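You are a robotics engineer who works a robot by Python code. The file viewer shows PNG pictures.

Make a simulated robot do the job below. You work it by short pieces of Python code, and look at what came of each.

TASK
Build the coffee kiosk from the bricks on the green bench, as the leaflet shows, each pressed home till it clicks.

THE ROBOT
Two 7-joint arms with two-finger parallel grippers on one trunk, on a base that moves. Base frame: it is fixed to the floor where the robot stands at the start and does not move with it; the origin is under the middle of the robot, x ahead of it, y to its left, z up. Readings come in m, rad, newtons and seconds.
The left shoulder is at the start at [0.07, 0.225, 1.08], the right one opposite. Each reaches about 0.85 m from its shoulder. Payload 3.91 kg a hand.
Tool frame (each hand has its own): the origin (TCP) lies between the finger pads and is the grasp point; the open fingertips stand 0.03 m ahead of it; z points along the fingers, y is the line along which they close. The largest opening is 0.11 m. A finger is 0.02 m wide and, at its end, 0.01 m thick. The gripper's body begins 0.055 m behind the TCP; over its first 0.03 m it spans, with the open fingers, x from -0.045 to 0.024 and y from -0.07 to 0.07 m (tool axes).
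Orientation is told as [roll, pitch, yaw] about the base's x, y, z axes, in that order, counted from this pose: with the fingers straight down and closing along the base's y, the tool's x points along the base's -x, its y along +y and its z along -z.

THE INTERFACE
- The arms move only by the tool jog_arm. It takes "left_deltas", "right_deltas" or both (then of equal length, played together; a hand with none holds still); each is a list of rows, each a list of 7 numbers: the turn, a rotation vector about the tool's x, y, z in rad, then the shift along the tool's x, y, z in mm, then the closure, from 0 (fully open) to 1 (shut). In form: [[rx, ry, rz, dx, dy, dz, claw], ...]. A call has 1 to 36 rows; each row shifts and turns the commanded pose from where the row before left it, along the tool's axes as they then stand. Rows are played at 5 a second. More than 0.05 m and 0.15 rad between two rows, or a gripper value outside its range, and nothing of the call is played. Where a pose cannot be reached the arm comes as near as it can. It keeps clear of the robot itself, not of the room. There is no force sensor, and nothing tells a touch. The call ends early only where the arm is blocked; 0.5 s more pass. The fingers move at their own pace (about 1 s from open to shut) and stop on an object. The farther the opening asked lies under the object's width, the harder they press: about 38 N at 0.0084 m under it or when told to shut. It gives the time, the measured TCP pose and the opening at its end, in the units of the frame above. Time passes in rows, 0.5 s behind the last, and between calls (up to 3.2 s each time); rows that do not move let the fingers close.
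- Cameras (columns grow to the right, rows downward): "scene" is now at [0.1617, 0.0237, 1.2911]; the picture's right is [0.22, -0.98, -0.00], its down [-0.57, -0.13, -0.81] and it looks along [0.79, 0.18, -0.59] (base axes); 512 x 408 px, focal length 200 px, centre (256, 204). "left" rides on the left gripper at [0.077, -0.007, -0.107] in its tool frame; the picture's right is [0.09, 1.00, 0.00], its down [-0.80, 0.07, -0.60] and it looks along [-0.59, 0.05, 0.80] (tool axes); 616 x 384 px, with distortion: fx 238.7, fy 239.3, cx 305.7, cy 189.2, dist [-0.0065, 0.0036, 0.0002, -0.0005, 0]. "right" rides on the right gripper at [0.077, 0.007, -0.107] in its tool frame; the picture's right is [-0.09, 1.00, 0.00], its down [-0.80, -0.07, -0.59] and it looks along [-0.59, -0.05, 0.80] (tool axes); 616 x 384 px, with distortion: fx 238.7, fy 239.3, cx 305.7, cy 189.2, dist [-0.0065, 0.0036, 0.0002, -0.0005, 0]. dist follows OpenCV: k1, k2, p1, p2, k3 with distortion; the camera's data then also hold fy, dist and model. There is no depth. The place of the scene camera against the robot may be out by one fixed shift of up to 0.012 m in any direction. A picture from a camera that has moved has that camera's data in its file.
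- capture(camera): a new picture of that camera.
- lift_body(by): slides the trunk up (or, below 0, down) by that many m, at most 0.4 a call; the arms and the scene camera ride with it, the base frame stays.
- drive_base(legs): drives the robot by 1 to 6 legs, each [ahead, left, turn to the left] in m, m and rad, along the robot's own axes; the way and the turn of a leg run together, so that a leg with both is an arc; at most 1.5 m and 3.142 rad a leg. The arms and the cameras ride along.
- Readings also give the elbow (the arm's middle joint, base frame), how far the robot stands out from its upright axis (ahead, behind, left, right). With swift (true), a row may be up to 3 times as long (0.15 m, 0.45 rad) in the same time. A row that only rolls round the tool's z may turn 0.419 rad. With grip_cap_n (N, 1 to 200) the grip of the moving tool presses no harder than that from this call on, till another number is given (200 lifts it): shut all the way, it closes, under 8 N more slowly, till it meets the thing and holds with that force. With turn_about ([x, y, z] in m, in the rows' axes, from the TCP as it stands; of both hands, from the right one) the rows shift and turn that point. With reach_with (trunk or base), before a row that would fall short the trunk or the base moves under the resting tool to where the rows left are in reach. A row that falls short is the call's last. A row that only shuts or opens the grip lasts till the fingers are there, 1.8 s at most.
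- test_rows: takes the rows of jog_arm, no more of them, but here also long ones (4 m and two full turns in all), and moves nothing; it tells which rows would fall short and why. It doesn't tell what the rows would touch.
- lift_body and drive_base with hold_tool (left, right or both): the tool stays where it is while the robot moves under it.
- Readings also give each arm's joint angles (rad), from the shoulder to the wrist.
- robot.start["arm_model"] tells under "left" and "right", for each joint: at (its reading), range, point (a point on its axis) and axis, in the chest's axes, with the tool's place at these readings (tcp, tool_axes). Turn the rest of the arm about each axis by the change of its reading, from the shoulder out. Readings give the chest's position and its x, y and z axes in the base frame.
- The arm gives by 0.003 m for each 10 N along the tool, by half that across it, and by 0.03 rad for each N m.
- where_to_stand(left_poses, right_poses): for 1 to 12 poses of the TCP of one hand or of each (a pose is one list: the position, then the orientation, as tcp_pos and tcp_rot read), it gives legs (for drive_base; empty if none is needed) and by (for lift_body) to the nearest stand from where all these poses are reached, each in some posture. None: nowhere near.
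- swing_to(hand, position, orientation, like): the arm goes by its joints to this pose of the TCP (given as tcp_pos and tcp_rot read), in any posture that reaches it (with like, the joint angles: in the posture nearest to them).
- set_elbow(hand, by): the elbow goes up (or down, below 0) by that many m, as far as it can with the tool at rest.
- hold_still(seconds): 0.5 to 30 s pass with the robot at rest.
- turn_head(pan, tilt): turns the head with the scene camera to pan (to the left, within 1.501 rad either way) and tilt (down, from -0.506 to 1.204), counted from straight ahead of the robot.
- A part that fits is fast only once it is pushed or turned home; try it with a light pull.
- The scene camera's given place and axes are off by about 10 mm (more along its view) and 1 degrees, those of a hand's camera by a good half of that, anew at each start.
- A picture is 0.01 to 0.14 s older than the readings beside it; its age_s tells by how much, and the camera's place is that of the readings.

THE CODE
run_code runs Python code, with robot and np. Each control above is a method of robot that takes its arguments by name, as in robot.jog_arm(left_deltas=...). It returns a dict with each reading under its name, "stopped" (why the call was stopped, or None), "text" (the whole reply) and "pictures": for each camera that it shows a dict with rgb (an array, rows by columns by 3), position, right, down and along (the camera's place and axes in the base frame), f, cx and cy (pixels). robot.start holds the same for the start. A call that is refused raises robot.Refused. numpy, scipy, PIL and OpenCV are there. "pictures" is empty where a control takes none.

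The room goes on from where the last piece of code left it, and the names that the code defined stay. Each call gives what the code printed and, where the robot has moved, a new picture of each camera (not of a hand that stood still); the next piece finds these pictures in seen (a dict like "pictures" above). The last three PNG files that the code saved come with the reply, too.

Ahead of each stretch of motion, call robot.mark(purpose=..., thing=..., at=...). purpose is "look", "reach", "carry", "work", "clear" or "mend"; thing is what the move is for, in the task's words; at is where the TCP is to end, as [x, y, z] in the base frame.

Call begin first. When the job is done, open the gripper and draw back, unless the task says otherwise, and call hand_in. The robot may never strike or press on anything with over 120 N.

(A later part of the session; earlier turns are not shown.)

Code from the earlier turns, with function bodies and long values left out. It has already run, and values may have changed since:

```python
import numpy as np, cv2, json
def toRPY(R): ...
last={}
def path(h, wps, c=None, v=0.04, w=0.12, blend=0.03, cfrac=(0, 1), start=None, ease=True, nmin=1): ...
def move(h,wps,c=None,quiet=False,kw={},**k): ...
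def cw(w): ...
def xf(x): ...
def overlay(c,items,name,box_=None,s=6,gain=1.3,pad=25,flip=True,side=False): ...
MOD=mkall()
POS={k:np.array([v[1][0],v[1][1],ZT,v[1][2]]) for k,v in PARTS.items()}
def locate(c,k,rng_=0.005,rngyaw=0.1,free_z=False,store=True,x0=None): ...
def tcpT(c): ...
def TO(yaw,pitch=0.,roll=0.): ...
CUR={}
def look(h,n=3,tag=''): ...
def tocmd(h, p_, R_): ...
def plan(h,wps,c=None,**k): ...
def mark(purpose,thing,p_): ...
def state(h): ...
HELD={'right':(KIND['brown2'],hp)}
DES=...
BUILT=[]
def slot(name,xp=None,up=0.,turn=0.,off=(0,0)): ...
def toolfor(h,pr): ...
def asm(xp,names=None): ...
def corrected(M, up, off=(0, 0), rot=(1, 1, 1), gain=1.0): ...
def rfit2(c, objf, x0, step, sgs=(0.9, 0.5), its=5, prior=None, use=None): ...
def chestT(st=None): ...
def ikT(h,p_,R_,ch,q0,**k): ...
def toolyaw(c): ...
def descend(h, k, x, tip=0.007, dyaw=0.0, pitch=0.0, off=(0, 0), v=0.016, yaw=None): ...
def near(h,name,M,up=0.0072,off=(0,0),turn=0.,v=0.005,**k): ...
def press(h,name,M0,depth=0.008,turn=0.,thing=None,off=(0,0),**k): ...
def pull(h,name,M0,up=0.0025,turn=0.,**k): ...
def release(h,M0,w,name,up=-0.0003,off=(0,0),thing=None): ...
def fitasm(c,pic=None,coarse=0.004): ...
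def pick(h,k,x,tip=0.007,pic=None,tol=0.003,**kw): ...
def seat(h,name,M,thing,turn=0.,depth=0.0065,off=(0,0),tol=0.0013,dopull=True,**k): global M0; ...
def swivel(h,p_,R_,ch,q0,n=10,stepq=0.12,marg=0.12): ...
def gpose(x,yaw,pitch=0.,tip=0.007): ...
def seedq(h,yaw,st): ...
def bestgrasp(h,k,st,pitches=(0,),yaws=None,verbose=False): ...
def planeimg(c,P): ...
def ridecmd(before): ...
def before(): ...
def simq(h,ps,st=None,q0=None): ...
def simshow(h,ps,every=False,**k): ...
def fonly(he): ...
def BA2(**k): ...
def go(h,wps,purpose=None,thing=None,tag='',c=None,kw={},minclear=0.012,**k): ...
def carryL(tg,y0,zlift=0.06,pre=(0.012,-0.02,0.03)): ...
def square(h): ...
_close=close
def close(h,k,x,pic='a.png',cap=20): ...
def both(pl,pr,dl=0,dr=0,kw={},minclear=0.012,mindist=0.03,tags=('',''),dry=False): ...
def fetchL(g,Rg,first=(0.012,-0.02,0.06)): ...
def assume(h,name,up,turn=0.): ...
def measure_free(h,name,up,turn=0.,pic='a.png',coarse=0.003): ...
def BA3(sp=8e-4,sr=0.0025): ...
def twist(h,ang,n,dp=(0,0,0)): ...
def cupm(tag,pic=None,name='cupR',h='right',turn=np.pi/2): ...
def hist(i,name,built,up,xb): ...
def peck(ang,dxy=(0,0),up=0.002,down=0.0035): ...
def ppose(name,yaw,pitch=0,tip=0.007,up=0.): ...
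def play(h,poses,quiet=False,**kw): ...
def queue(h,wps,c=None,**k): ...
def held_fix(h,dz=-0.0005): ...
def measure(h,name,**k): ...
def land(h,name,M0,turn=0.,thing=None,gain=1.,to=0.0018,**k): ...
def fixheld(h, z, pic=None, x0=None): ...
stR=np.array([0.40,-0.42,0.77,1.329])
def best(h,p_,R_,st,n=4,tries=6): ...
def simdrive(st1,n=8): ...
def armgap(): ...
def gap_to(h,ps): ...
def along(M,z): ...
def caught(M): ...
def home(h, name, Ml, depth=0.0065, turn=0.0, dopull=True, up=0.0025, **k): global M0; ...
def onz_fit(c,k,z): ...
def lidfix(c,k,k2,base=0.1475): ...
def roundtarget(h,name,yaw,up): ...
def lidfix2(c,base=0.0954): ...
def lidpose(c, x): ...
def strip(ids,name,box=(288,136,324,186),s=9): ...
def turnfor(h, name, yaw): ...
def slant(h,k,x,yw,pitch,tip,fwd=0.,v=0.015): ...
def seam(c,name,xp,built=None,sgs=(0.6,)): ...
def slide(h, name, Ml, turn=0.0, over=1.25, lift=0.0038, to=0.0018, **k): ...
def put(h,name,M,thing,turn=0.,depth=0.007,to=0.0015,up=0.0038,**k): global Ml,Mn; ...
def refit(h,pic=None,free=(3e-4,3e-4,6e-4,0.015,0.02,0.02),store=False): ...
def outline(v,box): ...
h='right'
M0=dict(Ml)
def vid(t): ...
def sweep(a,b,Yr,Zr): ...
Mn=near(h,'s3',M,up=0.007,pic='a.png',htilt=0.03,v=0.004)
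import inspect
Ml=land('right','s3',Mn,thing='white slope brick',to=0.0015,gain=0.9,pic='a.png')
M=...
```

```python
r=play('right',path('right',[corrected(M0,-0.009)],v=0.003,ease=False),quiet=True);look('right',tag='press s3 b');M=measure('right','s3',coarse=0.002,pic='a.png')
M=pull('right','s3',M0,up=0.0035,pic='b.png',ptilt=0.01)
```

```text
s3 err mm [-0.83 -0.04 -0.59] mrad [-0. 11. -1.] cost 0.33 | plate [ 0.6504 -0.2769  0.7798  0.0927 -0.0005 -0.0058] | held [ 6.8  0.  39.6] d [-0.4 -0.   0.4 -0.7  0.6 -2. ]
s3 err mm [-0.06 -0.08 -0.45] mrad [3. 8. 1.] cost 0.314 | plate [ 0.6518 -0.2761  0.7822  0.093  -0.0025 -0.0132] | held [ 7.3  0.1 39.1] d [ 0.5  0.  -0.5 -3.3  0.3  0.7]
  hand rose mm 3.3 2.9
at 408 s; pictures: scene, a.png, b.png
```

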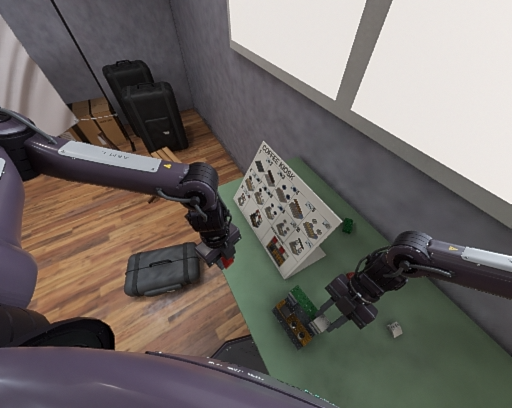

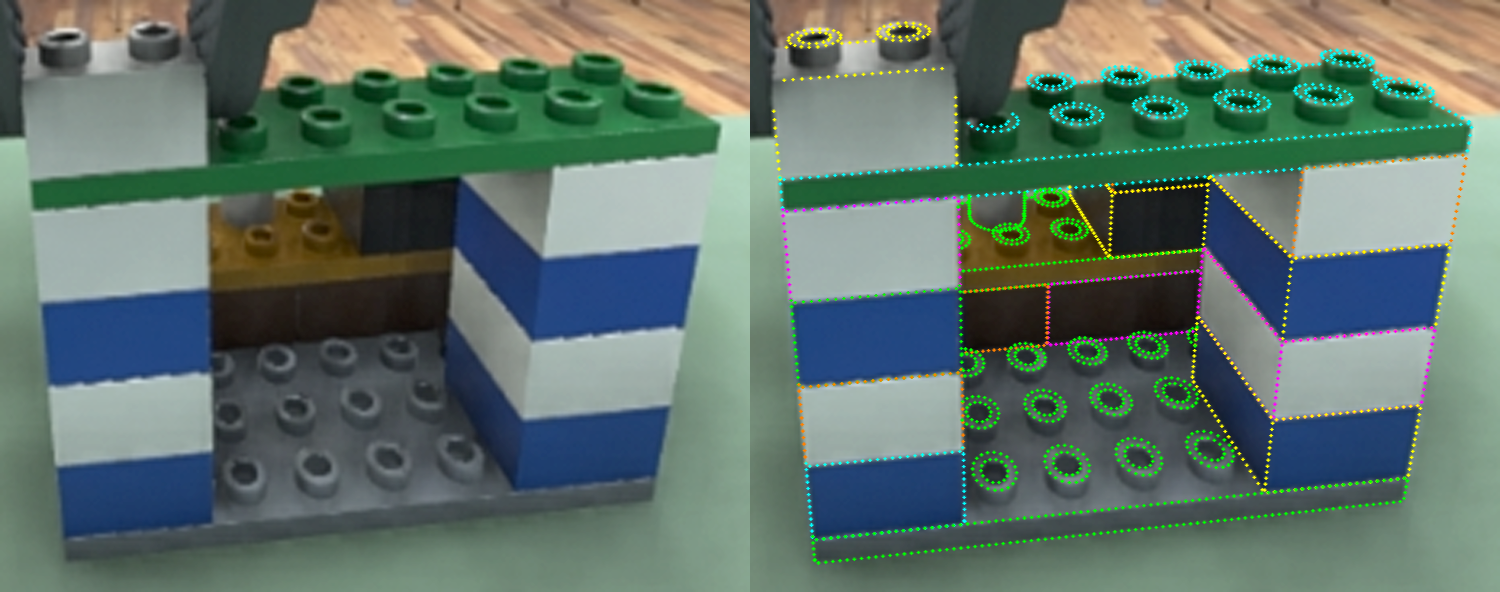

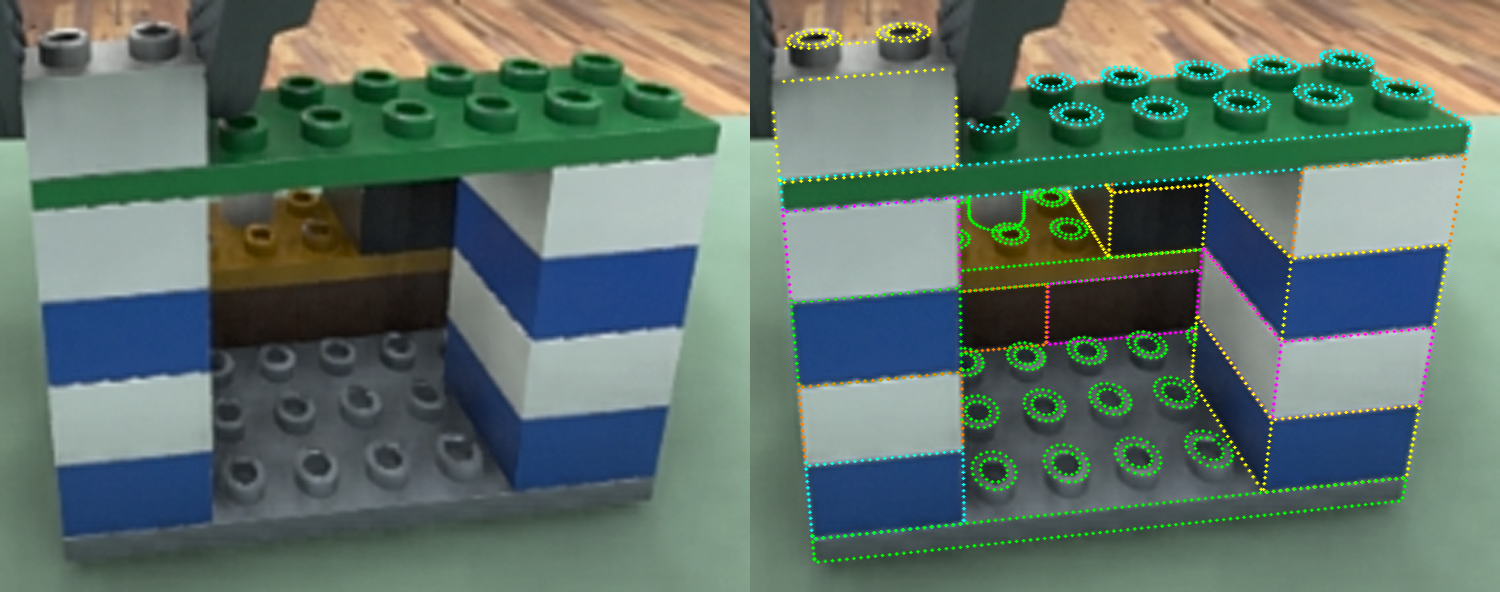

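```python
release('right',M0,0.041,'s3',up=0.0,thing='white slope brick')
print(POS.keys()); print(POS.get('ws1'),POS.get('rs1'))
```

```text
released s3 w 0.0416 t 409.9
dict_keys(['base', 'brown1', 'brown2', 'white1', 'blue1', 'green', 'cup1', 'rs1', 'ws1', 'orange', 'ks', 'lid1', 'lid2', 'ws2', 'g24', 'white2', 'r22', 'k22', 'white3', 'white4', 'blue2', 'blue3', 'blue4', 'rs2', 'cup2'])
[ 0.8948  -0.4484   0.77924  1.43598] [ 0.90125 -0.27108  0.77924  2.83506]
at 410 s; pictures: scene, right
```

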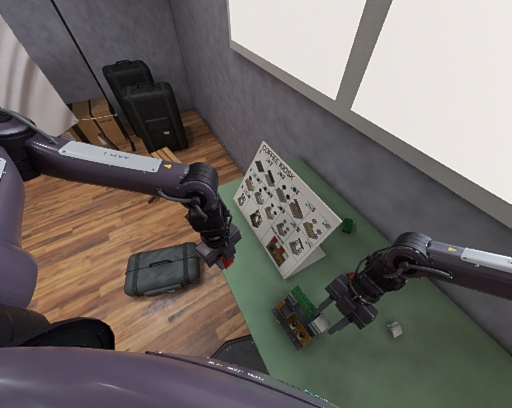

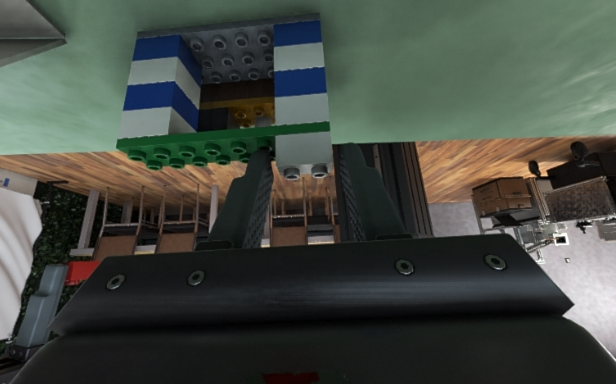

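```python
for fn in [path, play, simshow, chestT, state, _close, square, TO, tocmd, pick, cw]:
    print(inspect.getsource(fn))
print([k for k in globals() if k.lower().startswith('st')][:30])
state('right');state('left');print(last['right_joint angles'],last['left_joint angles'])
```

```text
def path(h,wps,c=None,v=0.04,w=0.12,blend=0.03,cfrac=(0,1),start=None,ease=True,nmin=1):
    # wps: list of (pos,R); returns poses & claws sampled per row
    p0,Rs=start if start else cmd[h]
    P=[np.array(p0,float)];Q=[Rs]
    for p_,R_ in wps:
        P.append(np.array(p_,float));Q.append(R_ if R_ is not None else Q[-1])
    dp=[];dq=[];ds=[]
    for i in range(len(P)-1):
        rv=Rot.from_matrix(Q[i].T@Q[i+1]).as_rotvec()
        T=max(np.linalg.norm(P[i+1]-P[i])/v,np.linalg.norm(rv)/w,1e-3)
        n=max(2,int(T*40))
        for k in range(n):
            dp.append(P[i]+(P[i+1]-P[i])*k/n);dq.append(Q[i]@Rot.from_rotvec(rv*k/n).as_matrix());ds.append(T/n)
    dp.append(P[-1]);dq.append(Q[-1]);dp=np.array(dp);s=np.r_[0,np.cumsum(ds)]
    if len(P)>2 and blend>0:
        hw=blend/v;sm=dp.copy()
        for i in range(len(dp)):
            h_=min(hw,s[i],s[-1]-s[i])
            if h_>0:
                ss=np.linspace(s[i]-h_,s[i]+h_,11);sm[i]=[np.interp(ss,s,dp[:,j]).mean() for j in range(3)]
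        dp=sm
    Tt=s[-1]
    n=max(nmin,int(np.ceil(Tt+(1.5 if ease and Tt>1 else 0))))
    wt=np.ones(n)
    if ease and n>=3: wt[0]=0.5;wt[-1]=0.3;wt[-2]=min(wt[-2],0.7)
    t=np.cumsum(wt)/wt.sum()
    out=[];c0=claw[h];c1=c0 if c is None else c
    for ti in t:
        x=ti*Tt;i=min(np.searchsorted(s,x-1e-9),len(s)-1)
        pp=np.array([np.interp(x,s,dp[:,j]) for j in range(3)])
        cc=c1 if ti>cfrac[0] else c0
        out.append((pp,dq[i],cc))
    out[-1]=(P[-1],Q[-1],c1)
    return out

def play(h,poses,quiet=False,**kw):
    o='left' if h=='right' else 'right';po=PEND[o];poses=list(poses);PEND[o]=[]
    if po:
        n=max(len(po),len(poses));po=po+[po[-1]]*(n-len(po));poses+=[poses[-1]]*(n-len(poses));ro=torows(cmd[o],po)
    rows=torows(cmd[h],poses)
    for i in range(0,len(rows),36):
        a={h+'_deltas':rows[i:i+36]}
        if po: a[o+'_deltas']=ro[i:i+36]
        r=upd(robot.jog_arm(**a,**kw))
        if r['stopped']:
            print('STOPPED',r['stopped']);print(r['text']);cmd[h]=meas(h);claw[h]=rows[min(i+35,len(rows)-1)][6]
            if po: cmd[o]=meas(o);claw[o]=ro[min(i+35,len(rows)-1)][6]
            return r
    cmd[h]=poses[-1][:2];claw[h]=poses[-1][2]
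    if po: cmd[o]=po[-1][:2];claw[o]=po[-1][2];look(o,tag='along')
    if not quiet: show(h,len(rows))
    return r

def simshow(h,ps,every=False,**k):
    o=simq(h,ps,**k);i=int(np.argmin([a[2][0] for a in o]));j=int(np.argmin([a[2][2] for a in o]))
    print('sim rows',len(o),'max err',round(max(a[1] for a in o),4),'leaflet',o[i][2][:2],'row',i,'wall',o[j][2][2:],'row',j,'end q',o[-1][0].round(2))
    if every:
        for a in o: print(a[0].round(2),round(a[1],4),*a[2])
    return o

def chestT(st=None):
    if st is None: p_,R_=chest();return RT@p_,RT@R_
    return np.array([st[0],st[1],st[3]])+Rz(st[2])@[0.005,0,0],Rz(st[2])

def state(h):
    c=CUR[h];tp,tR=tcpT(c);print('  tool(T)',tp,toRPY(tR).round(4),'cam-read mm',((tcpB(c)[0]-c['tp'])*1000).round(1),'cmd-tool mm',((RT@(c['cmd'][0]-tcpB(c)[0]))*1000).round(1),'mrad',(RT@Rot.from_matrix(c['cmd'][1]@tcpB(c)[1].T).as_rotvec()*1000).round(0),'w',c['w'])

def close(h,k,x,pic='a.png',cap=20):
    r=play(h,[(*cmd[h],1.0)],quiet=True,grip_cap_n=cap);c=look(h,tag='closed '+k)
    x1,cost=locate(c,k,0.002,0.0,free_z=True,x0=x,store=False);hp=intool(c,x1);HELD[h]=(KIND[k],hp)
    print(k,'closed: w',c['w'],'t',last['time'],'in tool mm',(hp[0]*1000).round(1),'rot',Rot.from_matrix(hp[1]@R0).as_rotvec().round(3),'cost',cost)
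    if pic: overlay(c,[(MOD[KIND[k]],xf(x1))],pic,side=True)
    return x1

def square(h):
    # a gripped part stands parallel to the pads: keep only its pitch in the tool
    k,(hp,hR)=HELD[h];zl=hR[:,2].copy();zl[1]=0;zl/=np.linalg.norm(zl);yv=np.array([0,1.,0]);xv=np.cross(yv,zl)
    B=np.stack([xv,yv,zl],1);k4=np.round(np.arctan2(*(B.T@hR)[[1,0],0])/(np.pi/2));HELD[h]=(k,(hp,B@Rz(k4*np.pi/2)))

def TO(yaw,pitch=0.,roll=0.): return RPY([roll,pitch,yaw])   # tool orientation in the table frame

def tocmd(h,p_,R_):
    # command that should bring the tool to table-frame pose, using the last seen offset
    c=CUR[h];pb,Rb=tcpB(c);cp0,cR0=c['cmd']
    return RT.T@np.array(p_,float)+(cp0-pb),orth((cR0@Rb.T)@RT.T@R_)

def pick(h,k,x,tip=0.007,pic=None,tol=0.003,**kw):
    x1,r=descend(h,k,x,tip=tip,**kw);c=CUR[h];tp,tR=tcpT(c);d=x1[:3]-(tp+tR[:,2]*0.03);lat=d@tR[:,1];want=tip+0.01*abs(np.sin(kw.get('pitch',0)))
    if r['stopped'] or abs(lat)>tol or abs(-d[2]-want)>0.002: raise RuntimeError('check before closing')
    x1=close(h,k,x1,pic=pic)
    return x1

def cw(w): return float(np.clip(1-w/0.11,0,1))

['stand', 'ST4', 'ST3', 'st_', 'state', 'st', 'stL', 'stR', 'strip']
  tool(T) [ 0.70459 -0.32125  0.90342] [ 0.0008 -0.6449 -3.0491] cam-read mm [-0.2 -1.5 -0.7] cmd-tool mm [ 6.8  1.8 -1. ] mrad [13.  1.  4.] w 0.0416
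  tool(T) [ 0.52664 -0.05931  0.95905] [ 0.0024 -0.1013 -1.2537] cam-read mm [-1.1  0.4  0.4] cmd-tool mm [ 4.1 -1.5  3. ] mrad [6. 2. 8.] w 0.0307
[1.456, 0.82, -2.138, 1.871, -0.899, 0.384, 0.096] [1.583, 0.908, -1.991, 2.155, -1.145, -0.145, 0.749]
at 410 s; pictures: none, as the robot has not moved
```

```python
print(stR)
x=POS['ws1']
for pit in (0,-0.1,-0.2,-0.3):
    print('ws1',pit,best('right',*gpose(x,x[3]+np.pi/2,pit,0.0015),stR),best('right',*ppose('s1',0.093+np.pi/2,pit,0.0015),stR))
x=POS['rs1']
for pit in (0,-0.1,-0.2):
    print('rs1 a',pit,best('right',*gpose(x,x[3]+np.pi/2,pit,0.0015),stR),best('right',*ppose('s0',0.093+np.pi/2,pit,0.0015),stR))
    print('rs1 b',pit,best('right',*gpose(x,x[3]-np.pi/2,pit,0.0015),stR),best('right',*ppose('s0',0.093+3*np.pi/2,pit,0.0015),stR))
print(HELD['left'][1][0],toRPY(toolfor('left',slot('s2'))[1]),toolfor('left',slot('s2'))[0])
```

```text
[ 0.4   -0.42   0.77   1.329]
ws1 0 (0.137, 'cam', [1.38, 1.16, -2.29, 1.76, -0.69, -0.22, -0.14]) (0.058, 'body', [1.41, 0.46, -2.02, 2.01, -1.15, -0.34, 2.19])
ws1 -0.1 (0.123, 'cam', [1.38, 1.16, -2.27, 1.69, -0.72, -0.07, -0.18]) (0.066, 'body', [1.41, 0.55, -2.04, 2.08, -1.05, -0.44, 2.12])
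ws1 -0.2 (0.11, 'cam', [1.37, 1.14, -2.25, 1.62, -0.75, 0.08, -0.21]) (0.074, 'body', [1.39, 0.64, -2.07, 2.15, -0.92, -0.53, 2.02])
ws1 -0.3 (0.098, 'cam', [1.35, 1.12, -2.24, 1.53, -0.78, 0.23, -0.25]) (0.083, 'body', [1.36, 0.75, -2.1, 2.2, -0.75, -0.61, 1.86])
rs1 a 0 (0.075, 'wrist', [1.03, 0.73, -1.62, 1.36, -1.08, -0.3, -1.51]) (0.04, 'body', [1.41, 0.38, -1.99, 1.91, -1.16, -0.29, 2.18])
rs1 b 0 (0.074, 'body', [1.03, 0.73, -1.62, 1.36, -1.08, -0.3, 1.64]) (0.05, 'body', [1.41, 0.38, -1.99, 1.91, -1.16, -0.29, -0.96])
rs1 a -0.1 (0.061, 'wrist', [0.96, 0.64, -1.45, 1.22, -1.26, -0.36, -1.56]) (0.046, 'body', [1.4, 0.46, -2.01, 1.99, -1.07, -0.39, 2.14])
rs1 b -0.1 (0.078, 'body', [1.34, 0.74, -2.13, 1.5, -0.74, -0.15, 1.83]) (0.045, 'body', [1.41, 0.3, -1.97, 1.82, -1.25, -0.2, -0.94])
rs1 a -0.2 (0.046, 'wrist', [1.08, 0.53, -1.63, 1.09, -1.3, -0.22, -1.51]) (0.052, 'body', [1.39, 0.55, -2.03, 2.06, -0.95, -0.48, 2.06])
rs1 b -0.2 (0.086, 'body', [1.32, 0.82, -2.15, 1.58, -0.62, -0.22, 1.78]) (0.04, 'body', [1.41, 0.22, -1.96, 1.72, -1.33, -0.1, -0.95])
[0.00043 0.00023 0.03329] [ 0.      -0.1465  -1.47808] [ 0.68311 -0.28549  0.9024 ]
at 410 s; pictures: none, as the robot has not moved
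```

```python
tp,tR=tcpT(CUR['right']);x=POS['ws1'];yw1=x[3]+np.pi/2;g,Rg=gpose(x,yw1,0.,0.0015)
pr=plan('right',[(tp-tR[:,2]*0.04+[0,0,0.008],tR),(g+[-0.04,0.03,0.14],TO(yw1,-0.15)),(g+[0,0,0.065],Rg)],c=cw(0.058),cfrac=(0.3,1),v=0.04,w=0.12,blend=0.025)
hv=toolfor('left',slot('s2',up=0.028,off=(0,0.002)))
pl=plan('left',[(hv[0]+[-0.02,0.03,0.025],hv[1]),hv],v=0.04,w=0.12,blend=0.025)
both(pl,pr,dl=2,dr=0,dry=True);print(len(pl),len(pr))
```

```text
sim rows 11 max err 0.0001 leaflet (np.float64(0.09), 'body') row 8 wall (np.float64(0.357), 'body') row 10 end q [ 1.43 -0.03 -1.89  1.68 -1.16 -0.1   1.02]
sim rows 11 max err 0.0 leaflet (np.float64(0.078), 'body') row 0 wall (np.float64(0.128), 'cam') row 6 end q [ 1.58  1.28 -2.28  1.89 -0.88 -0.2  -0.15]
arm to arm 0.116 row 10 of 11
every row is in reach
9 10
at 410 s; pictures: scene
```

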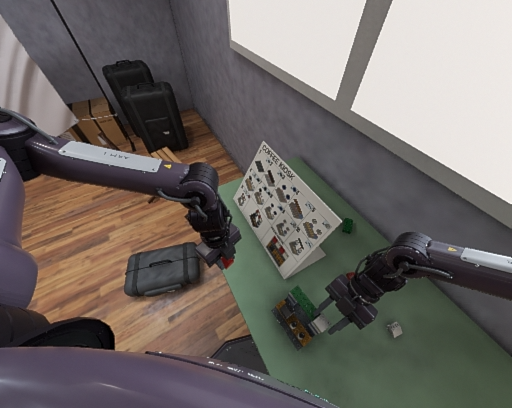

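```python
mark('carry','red slope brick',hv[0])
both(pl,pr,dl=2,dr=0,tags=('hover s2','pre ws1'))
refit('left')
M=measure('left','s2',pic='a.png')
xw,cost=locate(CUR['right'],'ws1',0.006,0.1);print(xw,cost);overlay(CUR['right'],[(MOD['slope'],xf(xw))],'b.png',side=True)
```

```text
sim rows 11 max err 0.0001 leaflet (np.float64(0.09), 'body') row 8 wall (np.float64(0.357), 'body') row 10 end q [ 1.43 -0.03 -1.89  1.68 -1.16 -0.1   1.02]
sim rows 11 max err 0.0 leaflet (np.float64(0.078), 'body') row 0 wall (np.float64(0.128), 'cam') row 6 end q [ 1.58  1.28 -2.28  1.89 -0.88 -0.2  -0.15]
arm to arm 0.116 row 10 of 11
left hover s2 t 413.3 q [ 1.41  0.   -1.86  1.72 -1.18 -0.13  1.02] 0.1 body 0.366 body
  tool(T) [ 0.68184 -0.28523  0.93221] [-0.0019 -0.1467 -1.4727] cam-read mm [ 0.6 -0.3 -0.3] cmd-tool mm [5.2 0.3 1.2] mrad [6. 0. 3.] w 0.0307
right pre ws1 t 413.3 q [ 1.52  1.33 -2.18  1.94 -0.95 -0.23 -0.13] 0.212 body 0.137 cam
  tool(T) [ 0.89224 -0.44876  0.8779 ] [ 0.0005 -0.0063  3.0059] cam-read mm [-1.8 -1.8 -1.4] cmd-tool mm [ 9.4  2.2 -3.1] mrad [13. -5.  5.] w 0.0583
held moved mm [-0.15  0.06  0.27] mrad z,x,y [-1. -2. -6.] 0.44
s2 err mm [-2.64 -0.15 31.59] mrad [-0.  5.  6.] cost 0.36 | plate [ 0.6519 -0.276   0.7786  0.0904 -0.0021 -0.003 ] | held [ 0.8  0.1 32.5] d [ 0.3 -0.2 -0.7  0.9  0.2 -2.6]
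[ 0.89489 -0.44745  0.77924  1.43728] 0.17
at 413 s; pictures: scene, right, left, a.png, b.png
```

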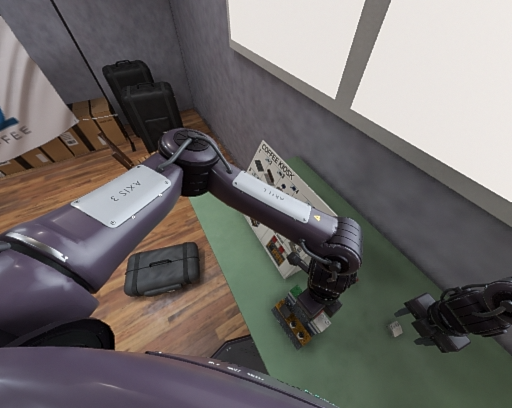

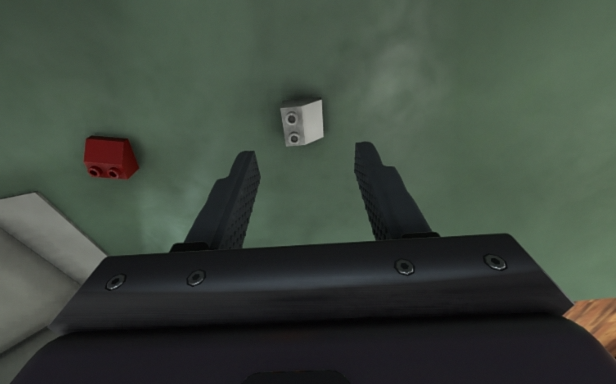

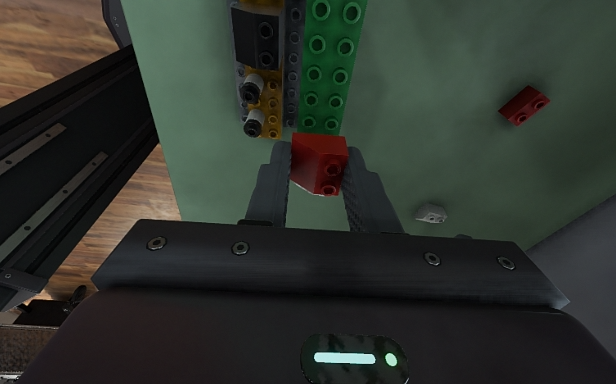

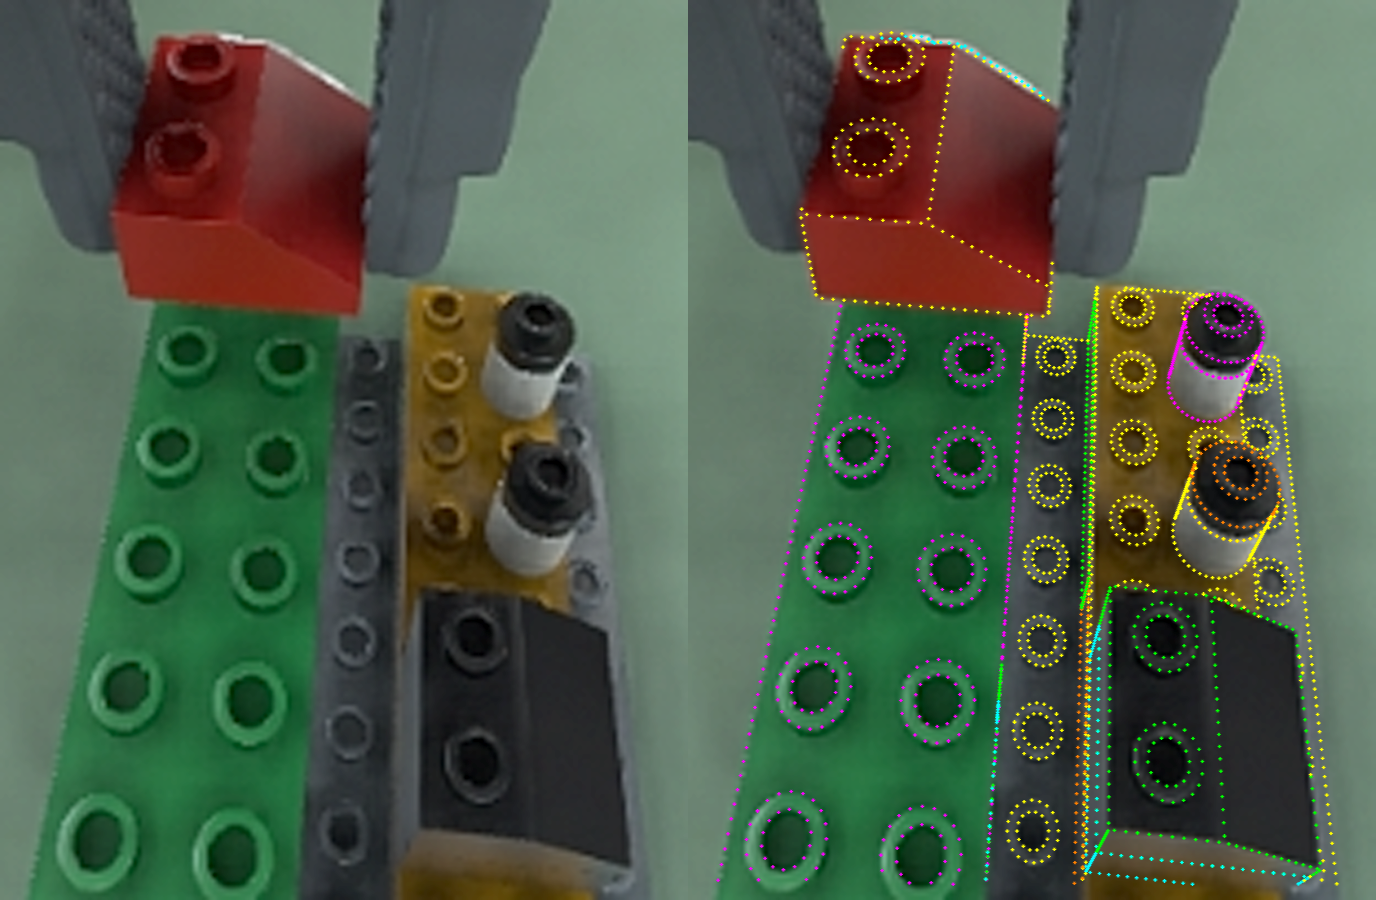

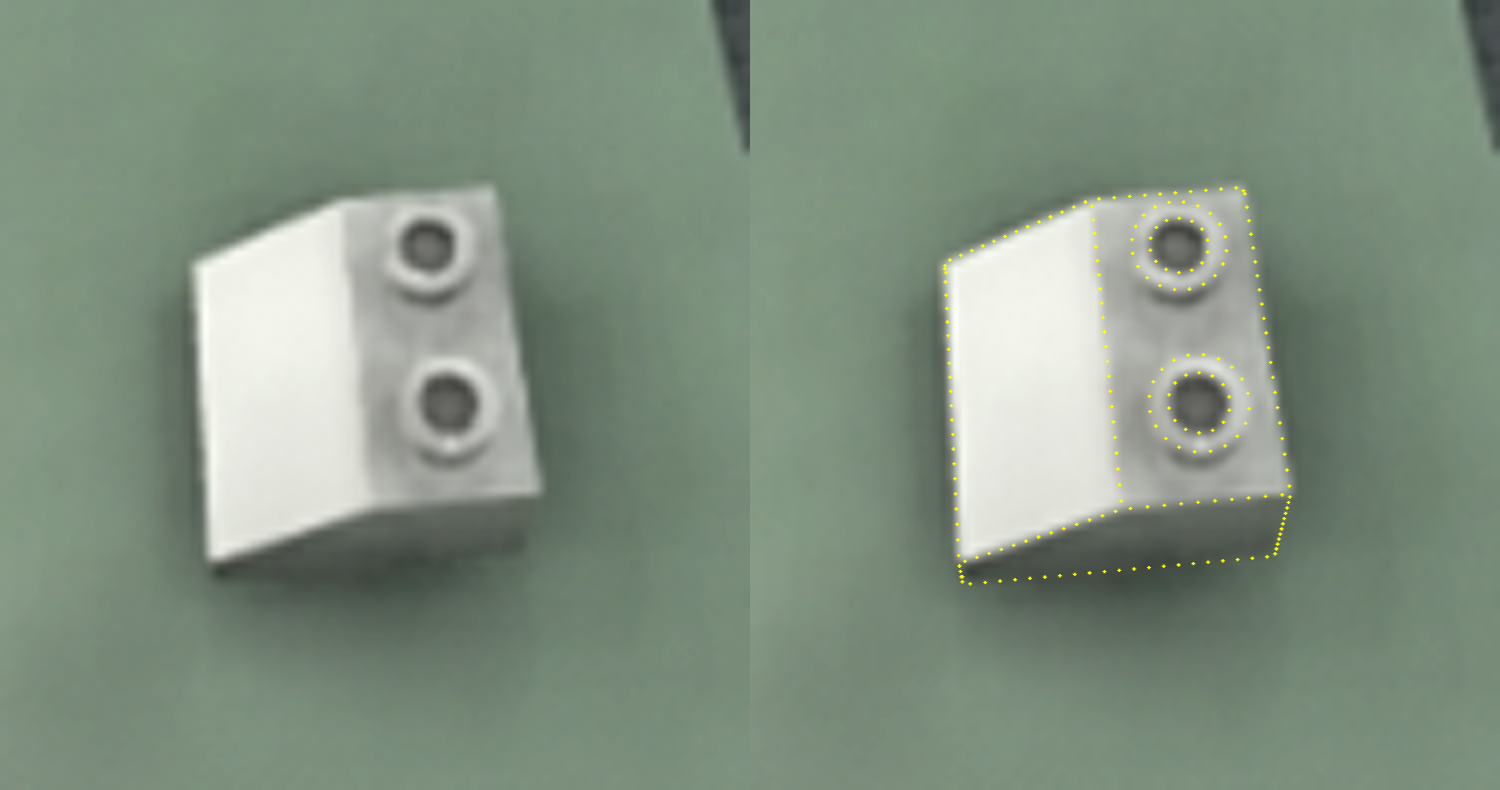

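```python
a1=corrected(M,0.022,off=(0,0.002),rot=(0.5,0.5,1));a2=corrected(M,0.0072,off=(0,0.0014),rot=(0.5,0.5,1))
r=move('left',[a1,a2],v=0.007,blend=0.003,quiet=True);look('left',tag='near s2');Mn=measure('left','s2',coarse=0.002,pic='a.png');print(Mn['e'])
```

```text
s2 err mm [0.84 1.6  6.28] mrad [ 9.  2. -1.] cost 0.35 | plate [ 0.6512 -0.2762  0.7792  0.0888 -0.0043 -0.0047] | held [ 0.8  0.1 32.8] d [ 0.   0.   0.2 -0.3 -0.4  0.1]
[0.00084 0.00191 0.00669]
at 415 s; pictures: scene, left, a.png
```

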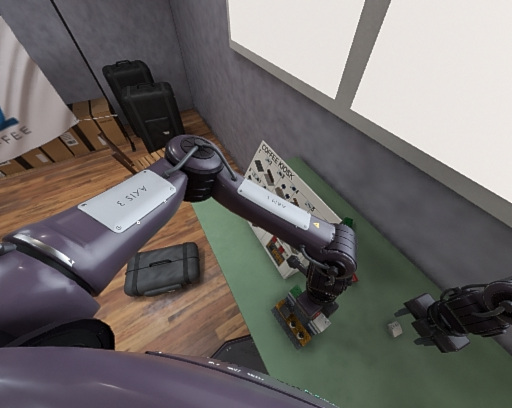

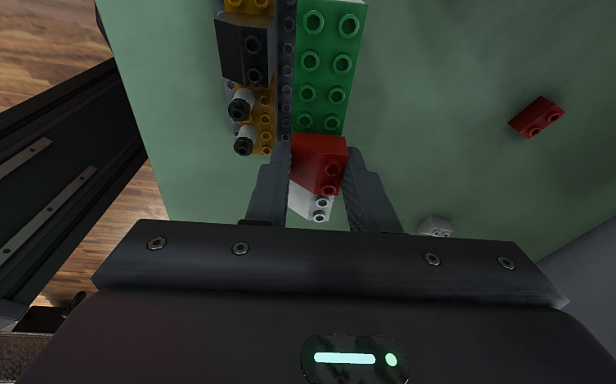

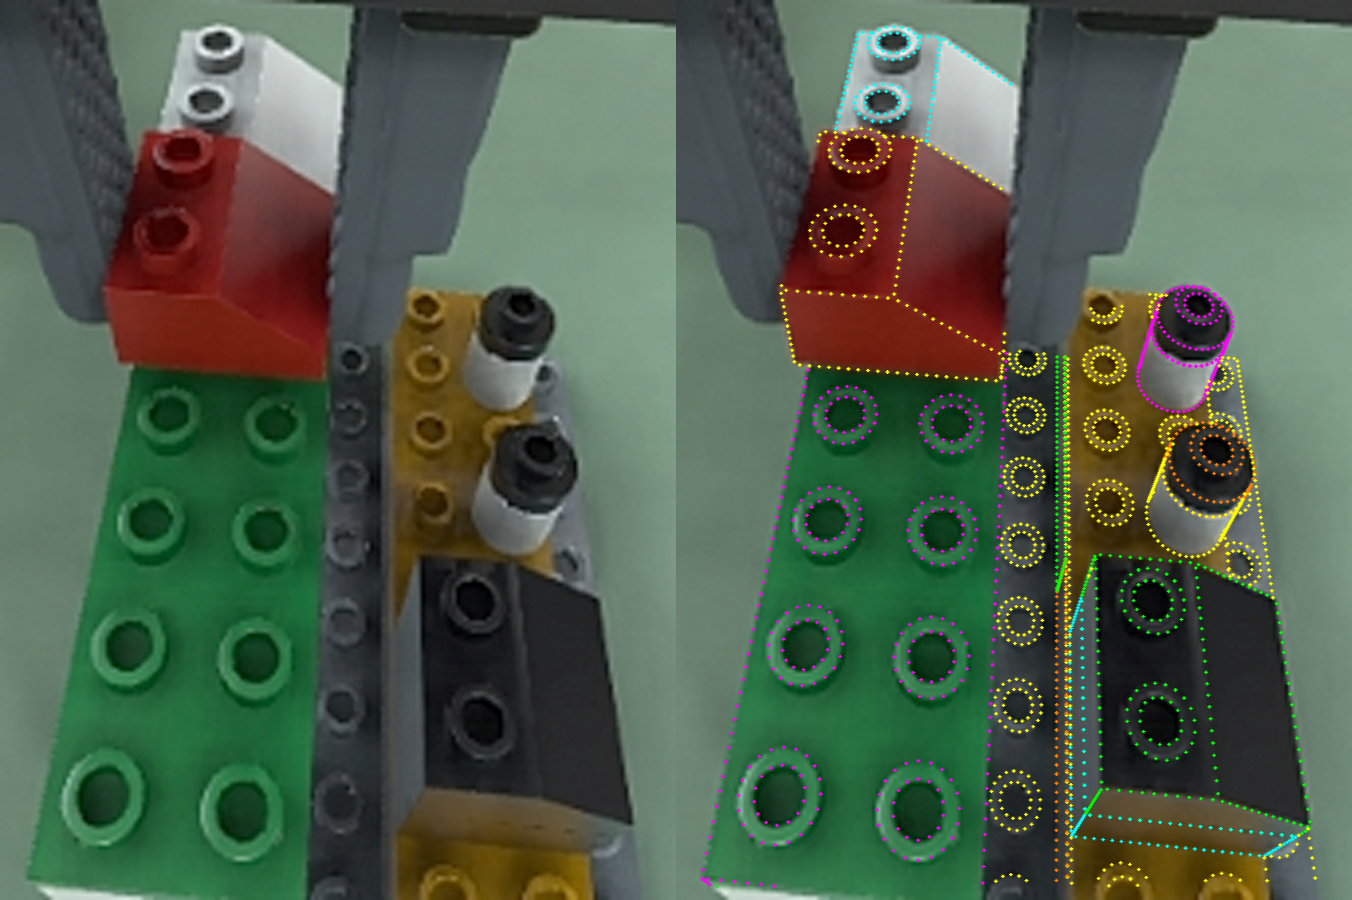

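```python
Ml=land('left','s2',Mn,thing='red slope brick',to=0.0015,gain=1.0,pic='a.png')
print(Ml['e'],caught(Ml))
```

```text
s2 err mm [ 0.03 -0.64  2.93] mrad [8. 1. 1.] cost 0.344 | plate [ 0.6501 -0.2767  0.778   0.0861 -0.0039 -0.0051] | held [ 0.8  0.2 32.7] d [ 0.   0.1 -0.1  0.3 -0.5 -0.1]
  as if on the lead-in: off [ 0.06 -0.51] shift -0.25
[ 0.00003 -0.00033  0.00335] False
at 416 s; pictures: scene, left, a.png
```

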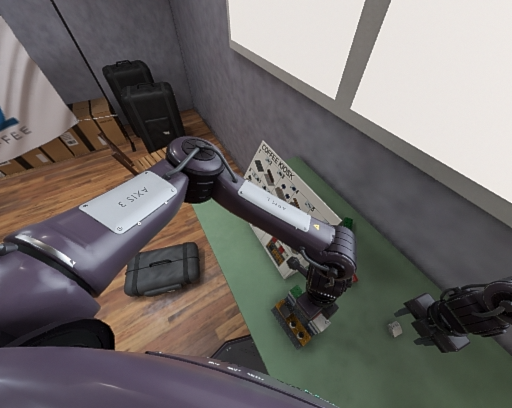

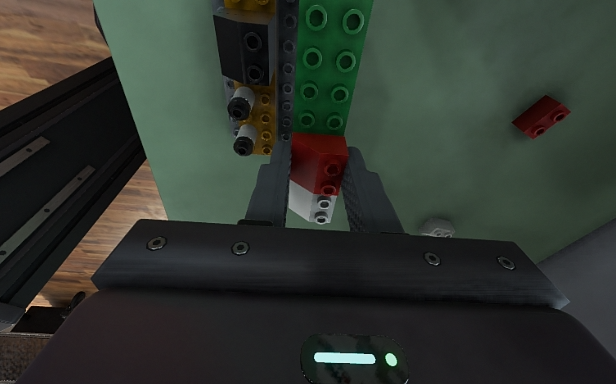

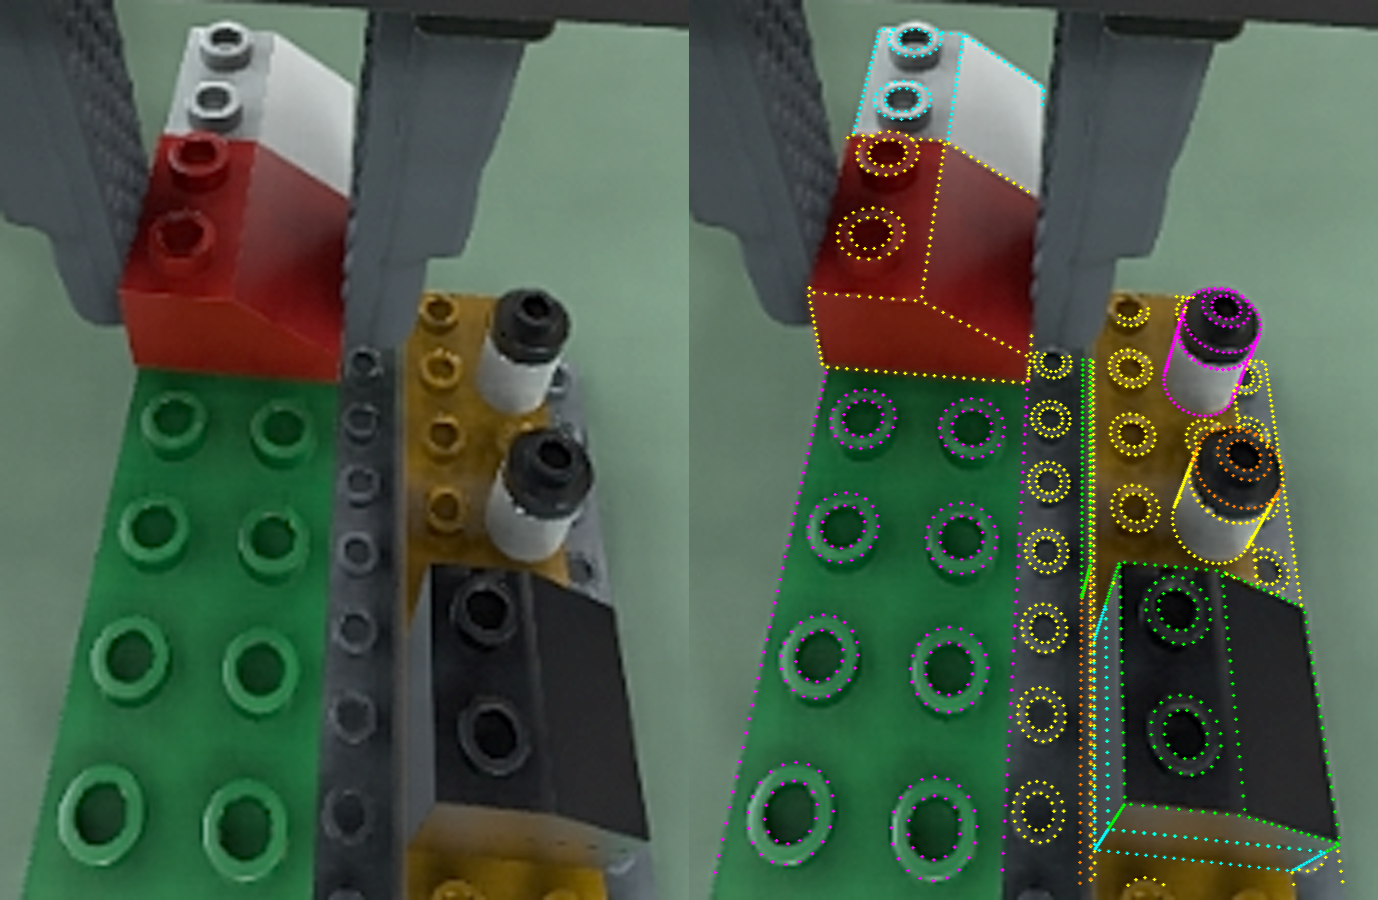

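```python
try:
    M=home('left','s2',Ml,depth=0.0075,up=0.0035)
except RuntimeError as e: print('ERR',e)
```

```text
s2 err mm [-0.13 -0.25  0.59] mrad [-1. -0.  0.] cost 0.347 | plate [ 0.6511 -0.2755  0.7791  0.0871 -0.005  -0.0038] | held [ 1.1 -0.  31.7] d [ 0.3 -0.2 -1.  -0.4  0.5 -4.6]
  dropped mm 2.34 off [-0.03 -0.66]
s2 err mm [-0.15 -0.16  0.54] mrad [-3.  1.  0.] cost 0.36 | plate [ 0.6506 -0.2762  0.7827  0.0872 -0.0058 -0.0029] | held [ 1.2 -0.1 31.6] d [ 0.1 -0.  -0.2  0.3  0.5 -3.2]
  hand rose mm 2.0 3.4
at 418 s; pictures: scene, a.png, b.png
```

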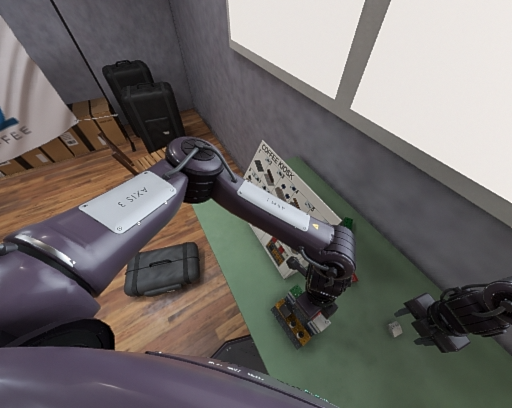

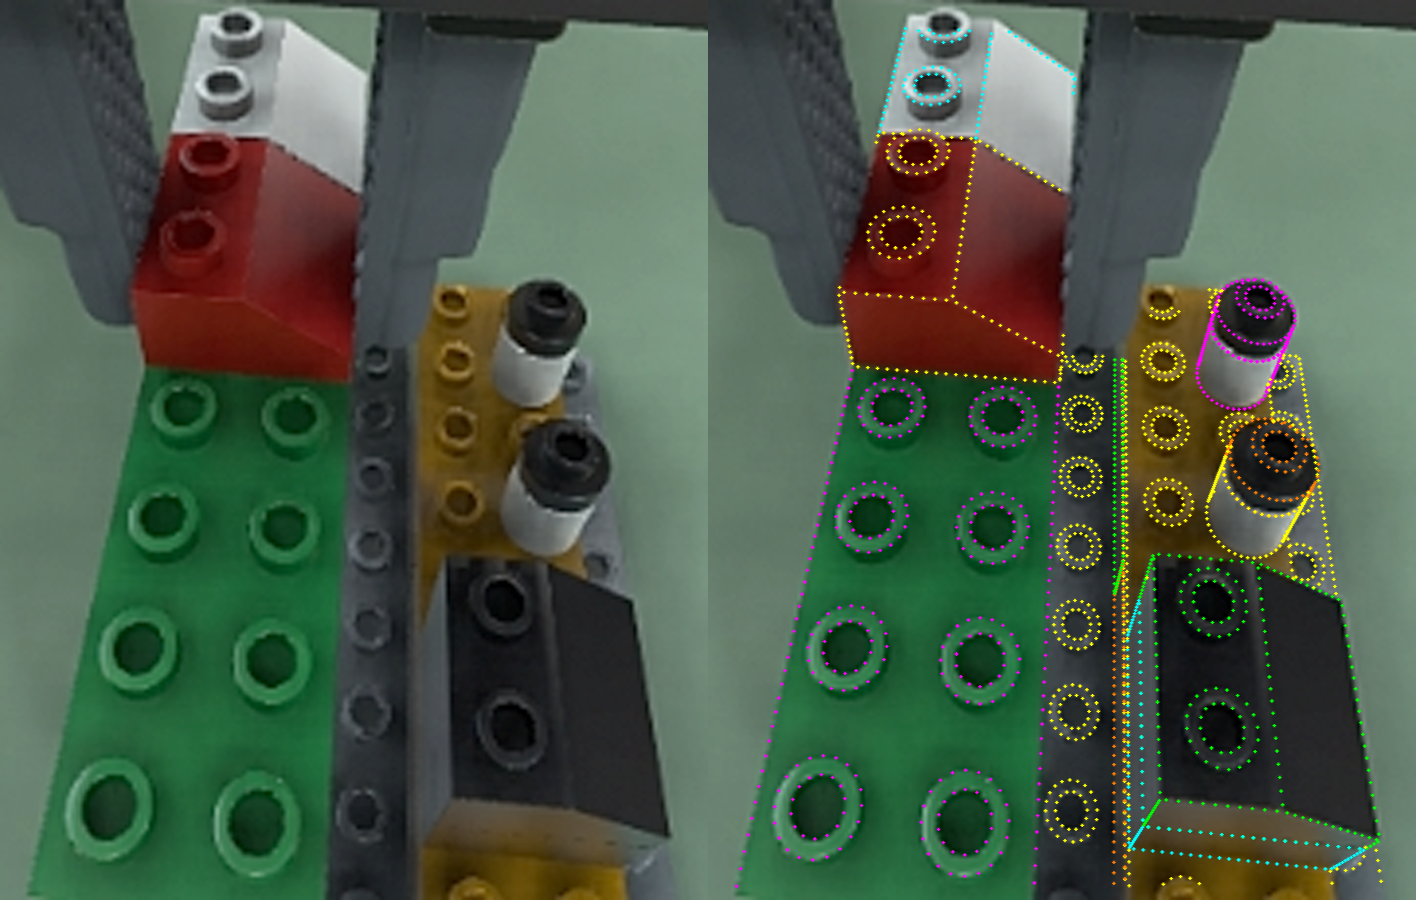

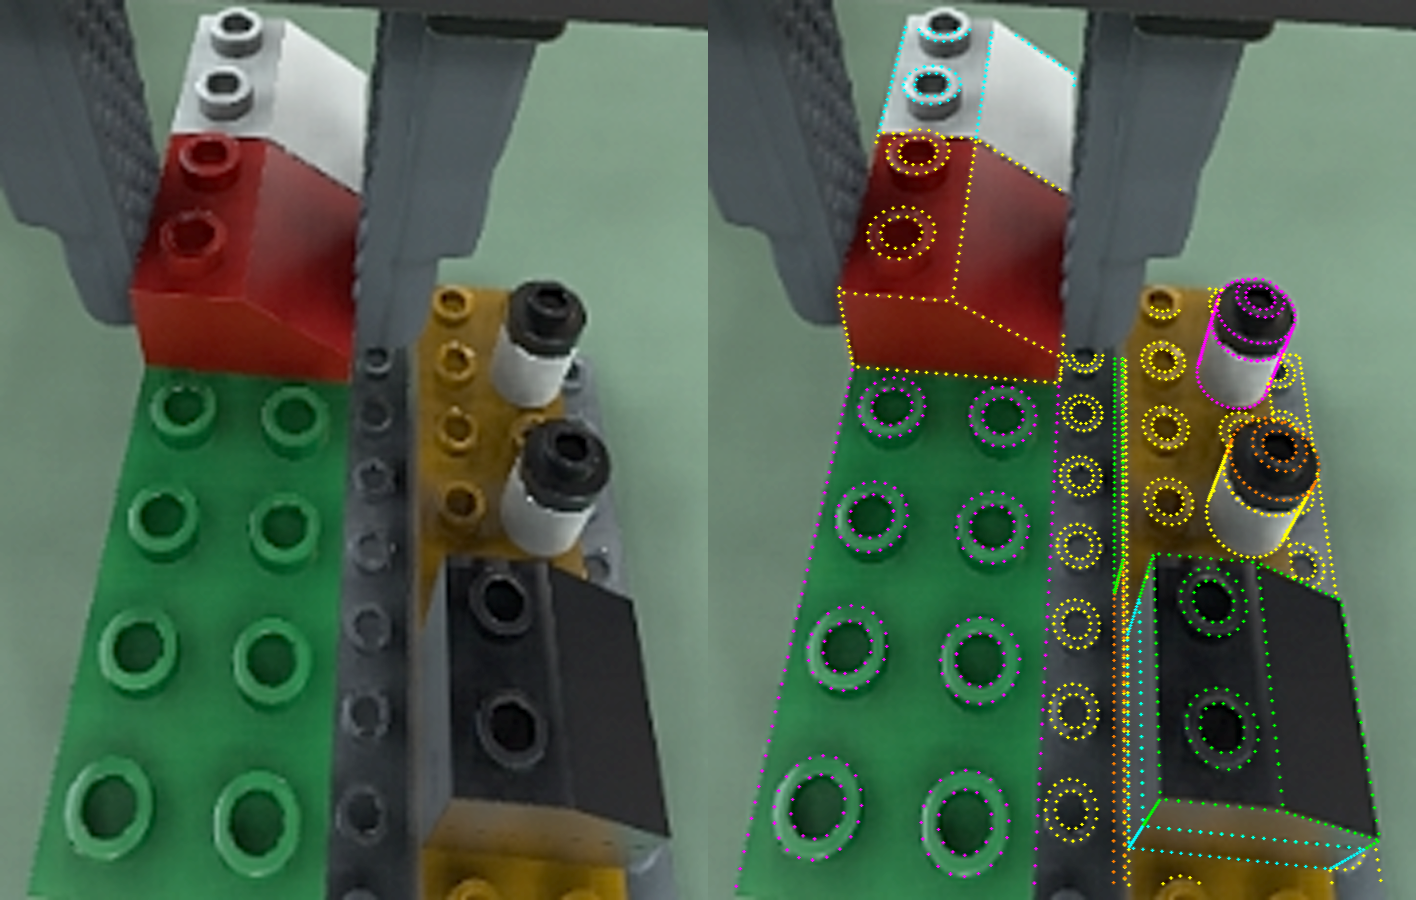

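```python
def gapfit(c,name,xp,ref):
    def objs(x,c=None):
        return asm(x[:6],ref)+[(MOD[DES[name][0]],slot(name,x[:6],up=x[6]),8)]
    x,cost,sd=rfit2(c,objs,np.r_[xp,0],[3e-4,3e-4,5e-4,0.006,0.008,0.008,3e-4],sgs=(0.9,0.5),its=6);return round(float(x[6])*1000,2),cost
c=CUR['left']
print('all',gapfit(c,'s2',M['xp'],list(BUILT)))
print('top',gapfit(c,'s2',M['xp'],['green','s3']))
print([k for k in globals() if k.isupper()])
```

```text
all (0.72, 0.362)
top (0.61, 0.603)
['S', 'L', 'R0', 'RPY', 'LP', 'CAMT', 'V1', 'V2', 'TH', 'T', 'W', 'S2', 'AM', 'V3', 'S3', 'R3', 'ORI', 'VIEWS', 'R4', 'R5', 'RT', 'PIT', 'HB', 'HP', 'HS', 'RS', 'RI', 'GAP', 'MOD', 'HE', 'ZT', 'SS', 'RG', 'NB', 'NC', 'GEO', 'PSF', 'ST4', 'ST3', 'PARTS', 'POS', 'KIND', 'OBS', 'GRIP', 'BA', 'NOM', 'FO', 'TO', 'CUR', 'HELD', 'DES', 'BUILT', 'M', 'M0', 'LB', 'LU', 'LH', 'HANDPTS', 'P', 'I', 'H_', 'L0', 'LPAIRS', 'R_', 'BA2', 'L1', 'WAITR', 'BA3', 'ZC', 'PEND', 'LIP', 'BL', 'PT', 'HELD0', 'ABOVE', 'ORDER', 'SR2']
at 418 s; pictures: none, as the robot has not moved
```

```python
mark('work','red slope brick',toolfor('left',slot('s2'))[0])
r=play('left',path('left',[corrected(M0,0.0),corrected(M0,-0.0105)],v=0.004,ease=False,blend=0),quiet=True);look('left',tag='press s2 b');M=measure('left','s2',coarse=0.002,pic='a.png')
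c=CUR['left'];print('all',gapfit(c,'s2',M['xp'],list(BUILT)),'top',gapfit(c,'s2',M['xp'],['green','s3']));state('left')
```

```text
s2 err mm [-0.22 -0.09  0.66] mrad [-6. -0.  0.] cost 0.355 | plate [ 0.6509 -0.2759  0.7788  0.0877 -0.0056 -0.0038] | held [ 1.2 -0.1 31.5] d [ 0.1 -0.1 -0.2  0.1  0.5 -3.7]
all (0.73, 0.351) top (0.07, 0.596)
  tool(T) [ 0.68333 -0.28523  0.90062] [ 0.0041 -0.1474 -1.483 ] cam-read mm [ 0.6 -0.6 -0.8] cmd-tool mm [ 5.6 -0.3 -9. ] mrad [4. 3. 7.] w 0.0307
at 419 s; pictures: scene, left, a.png
```

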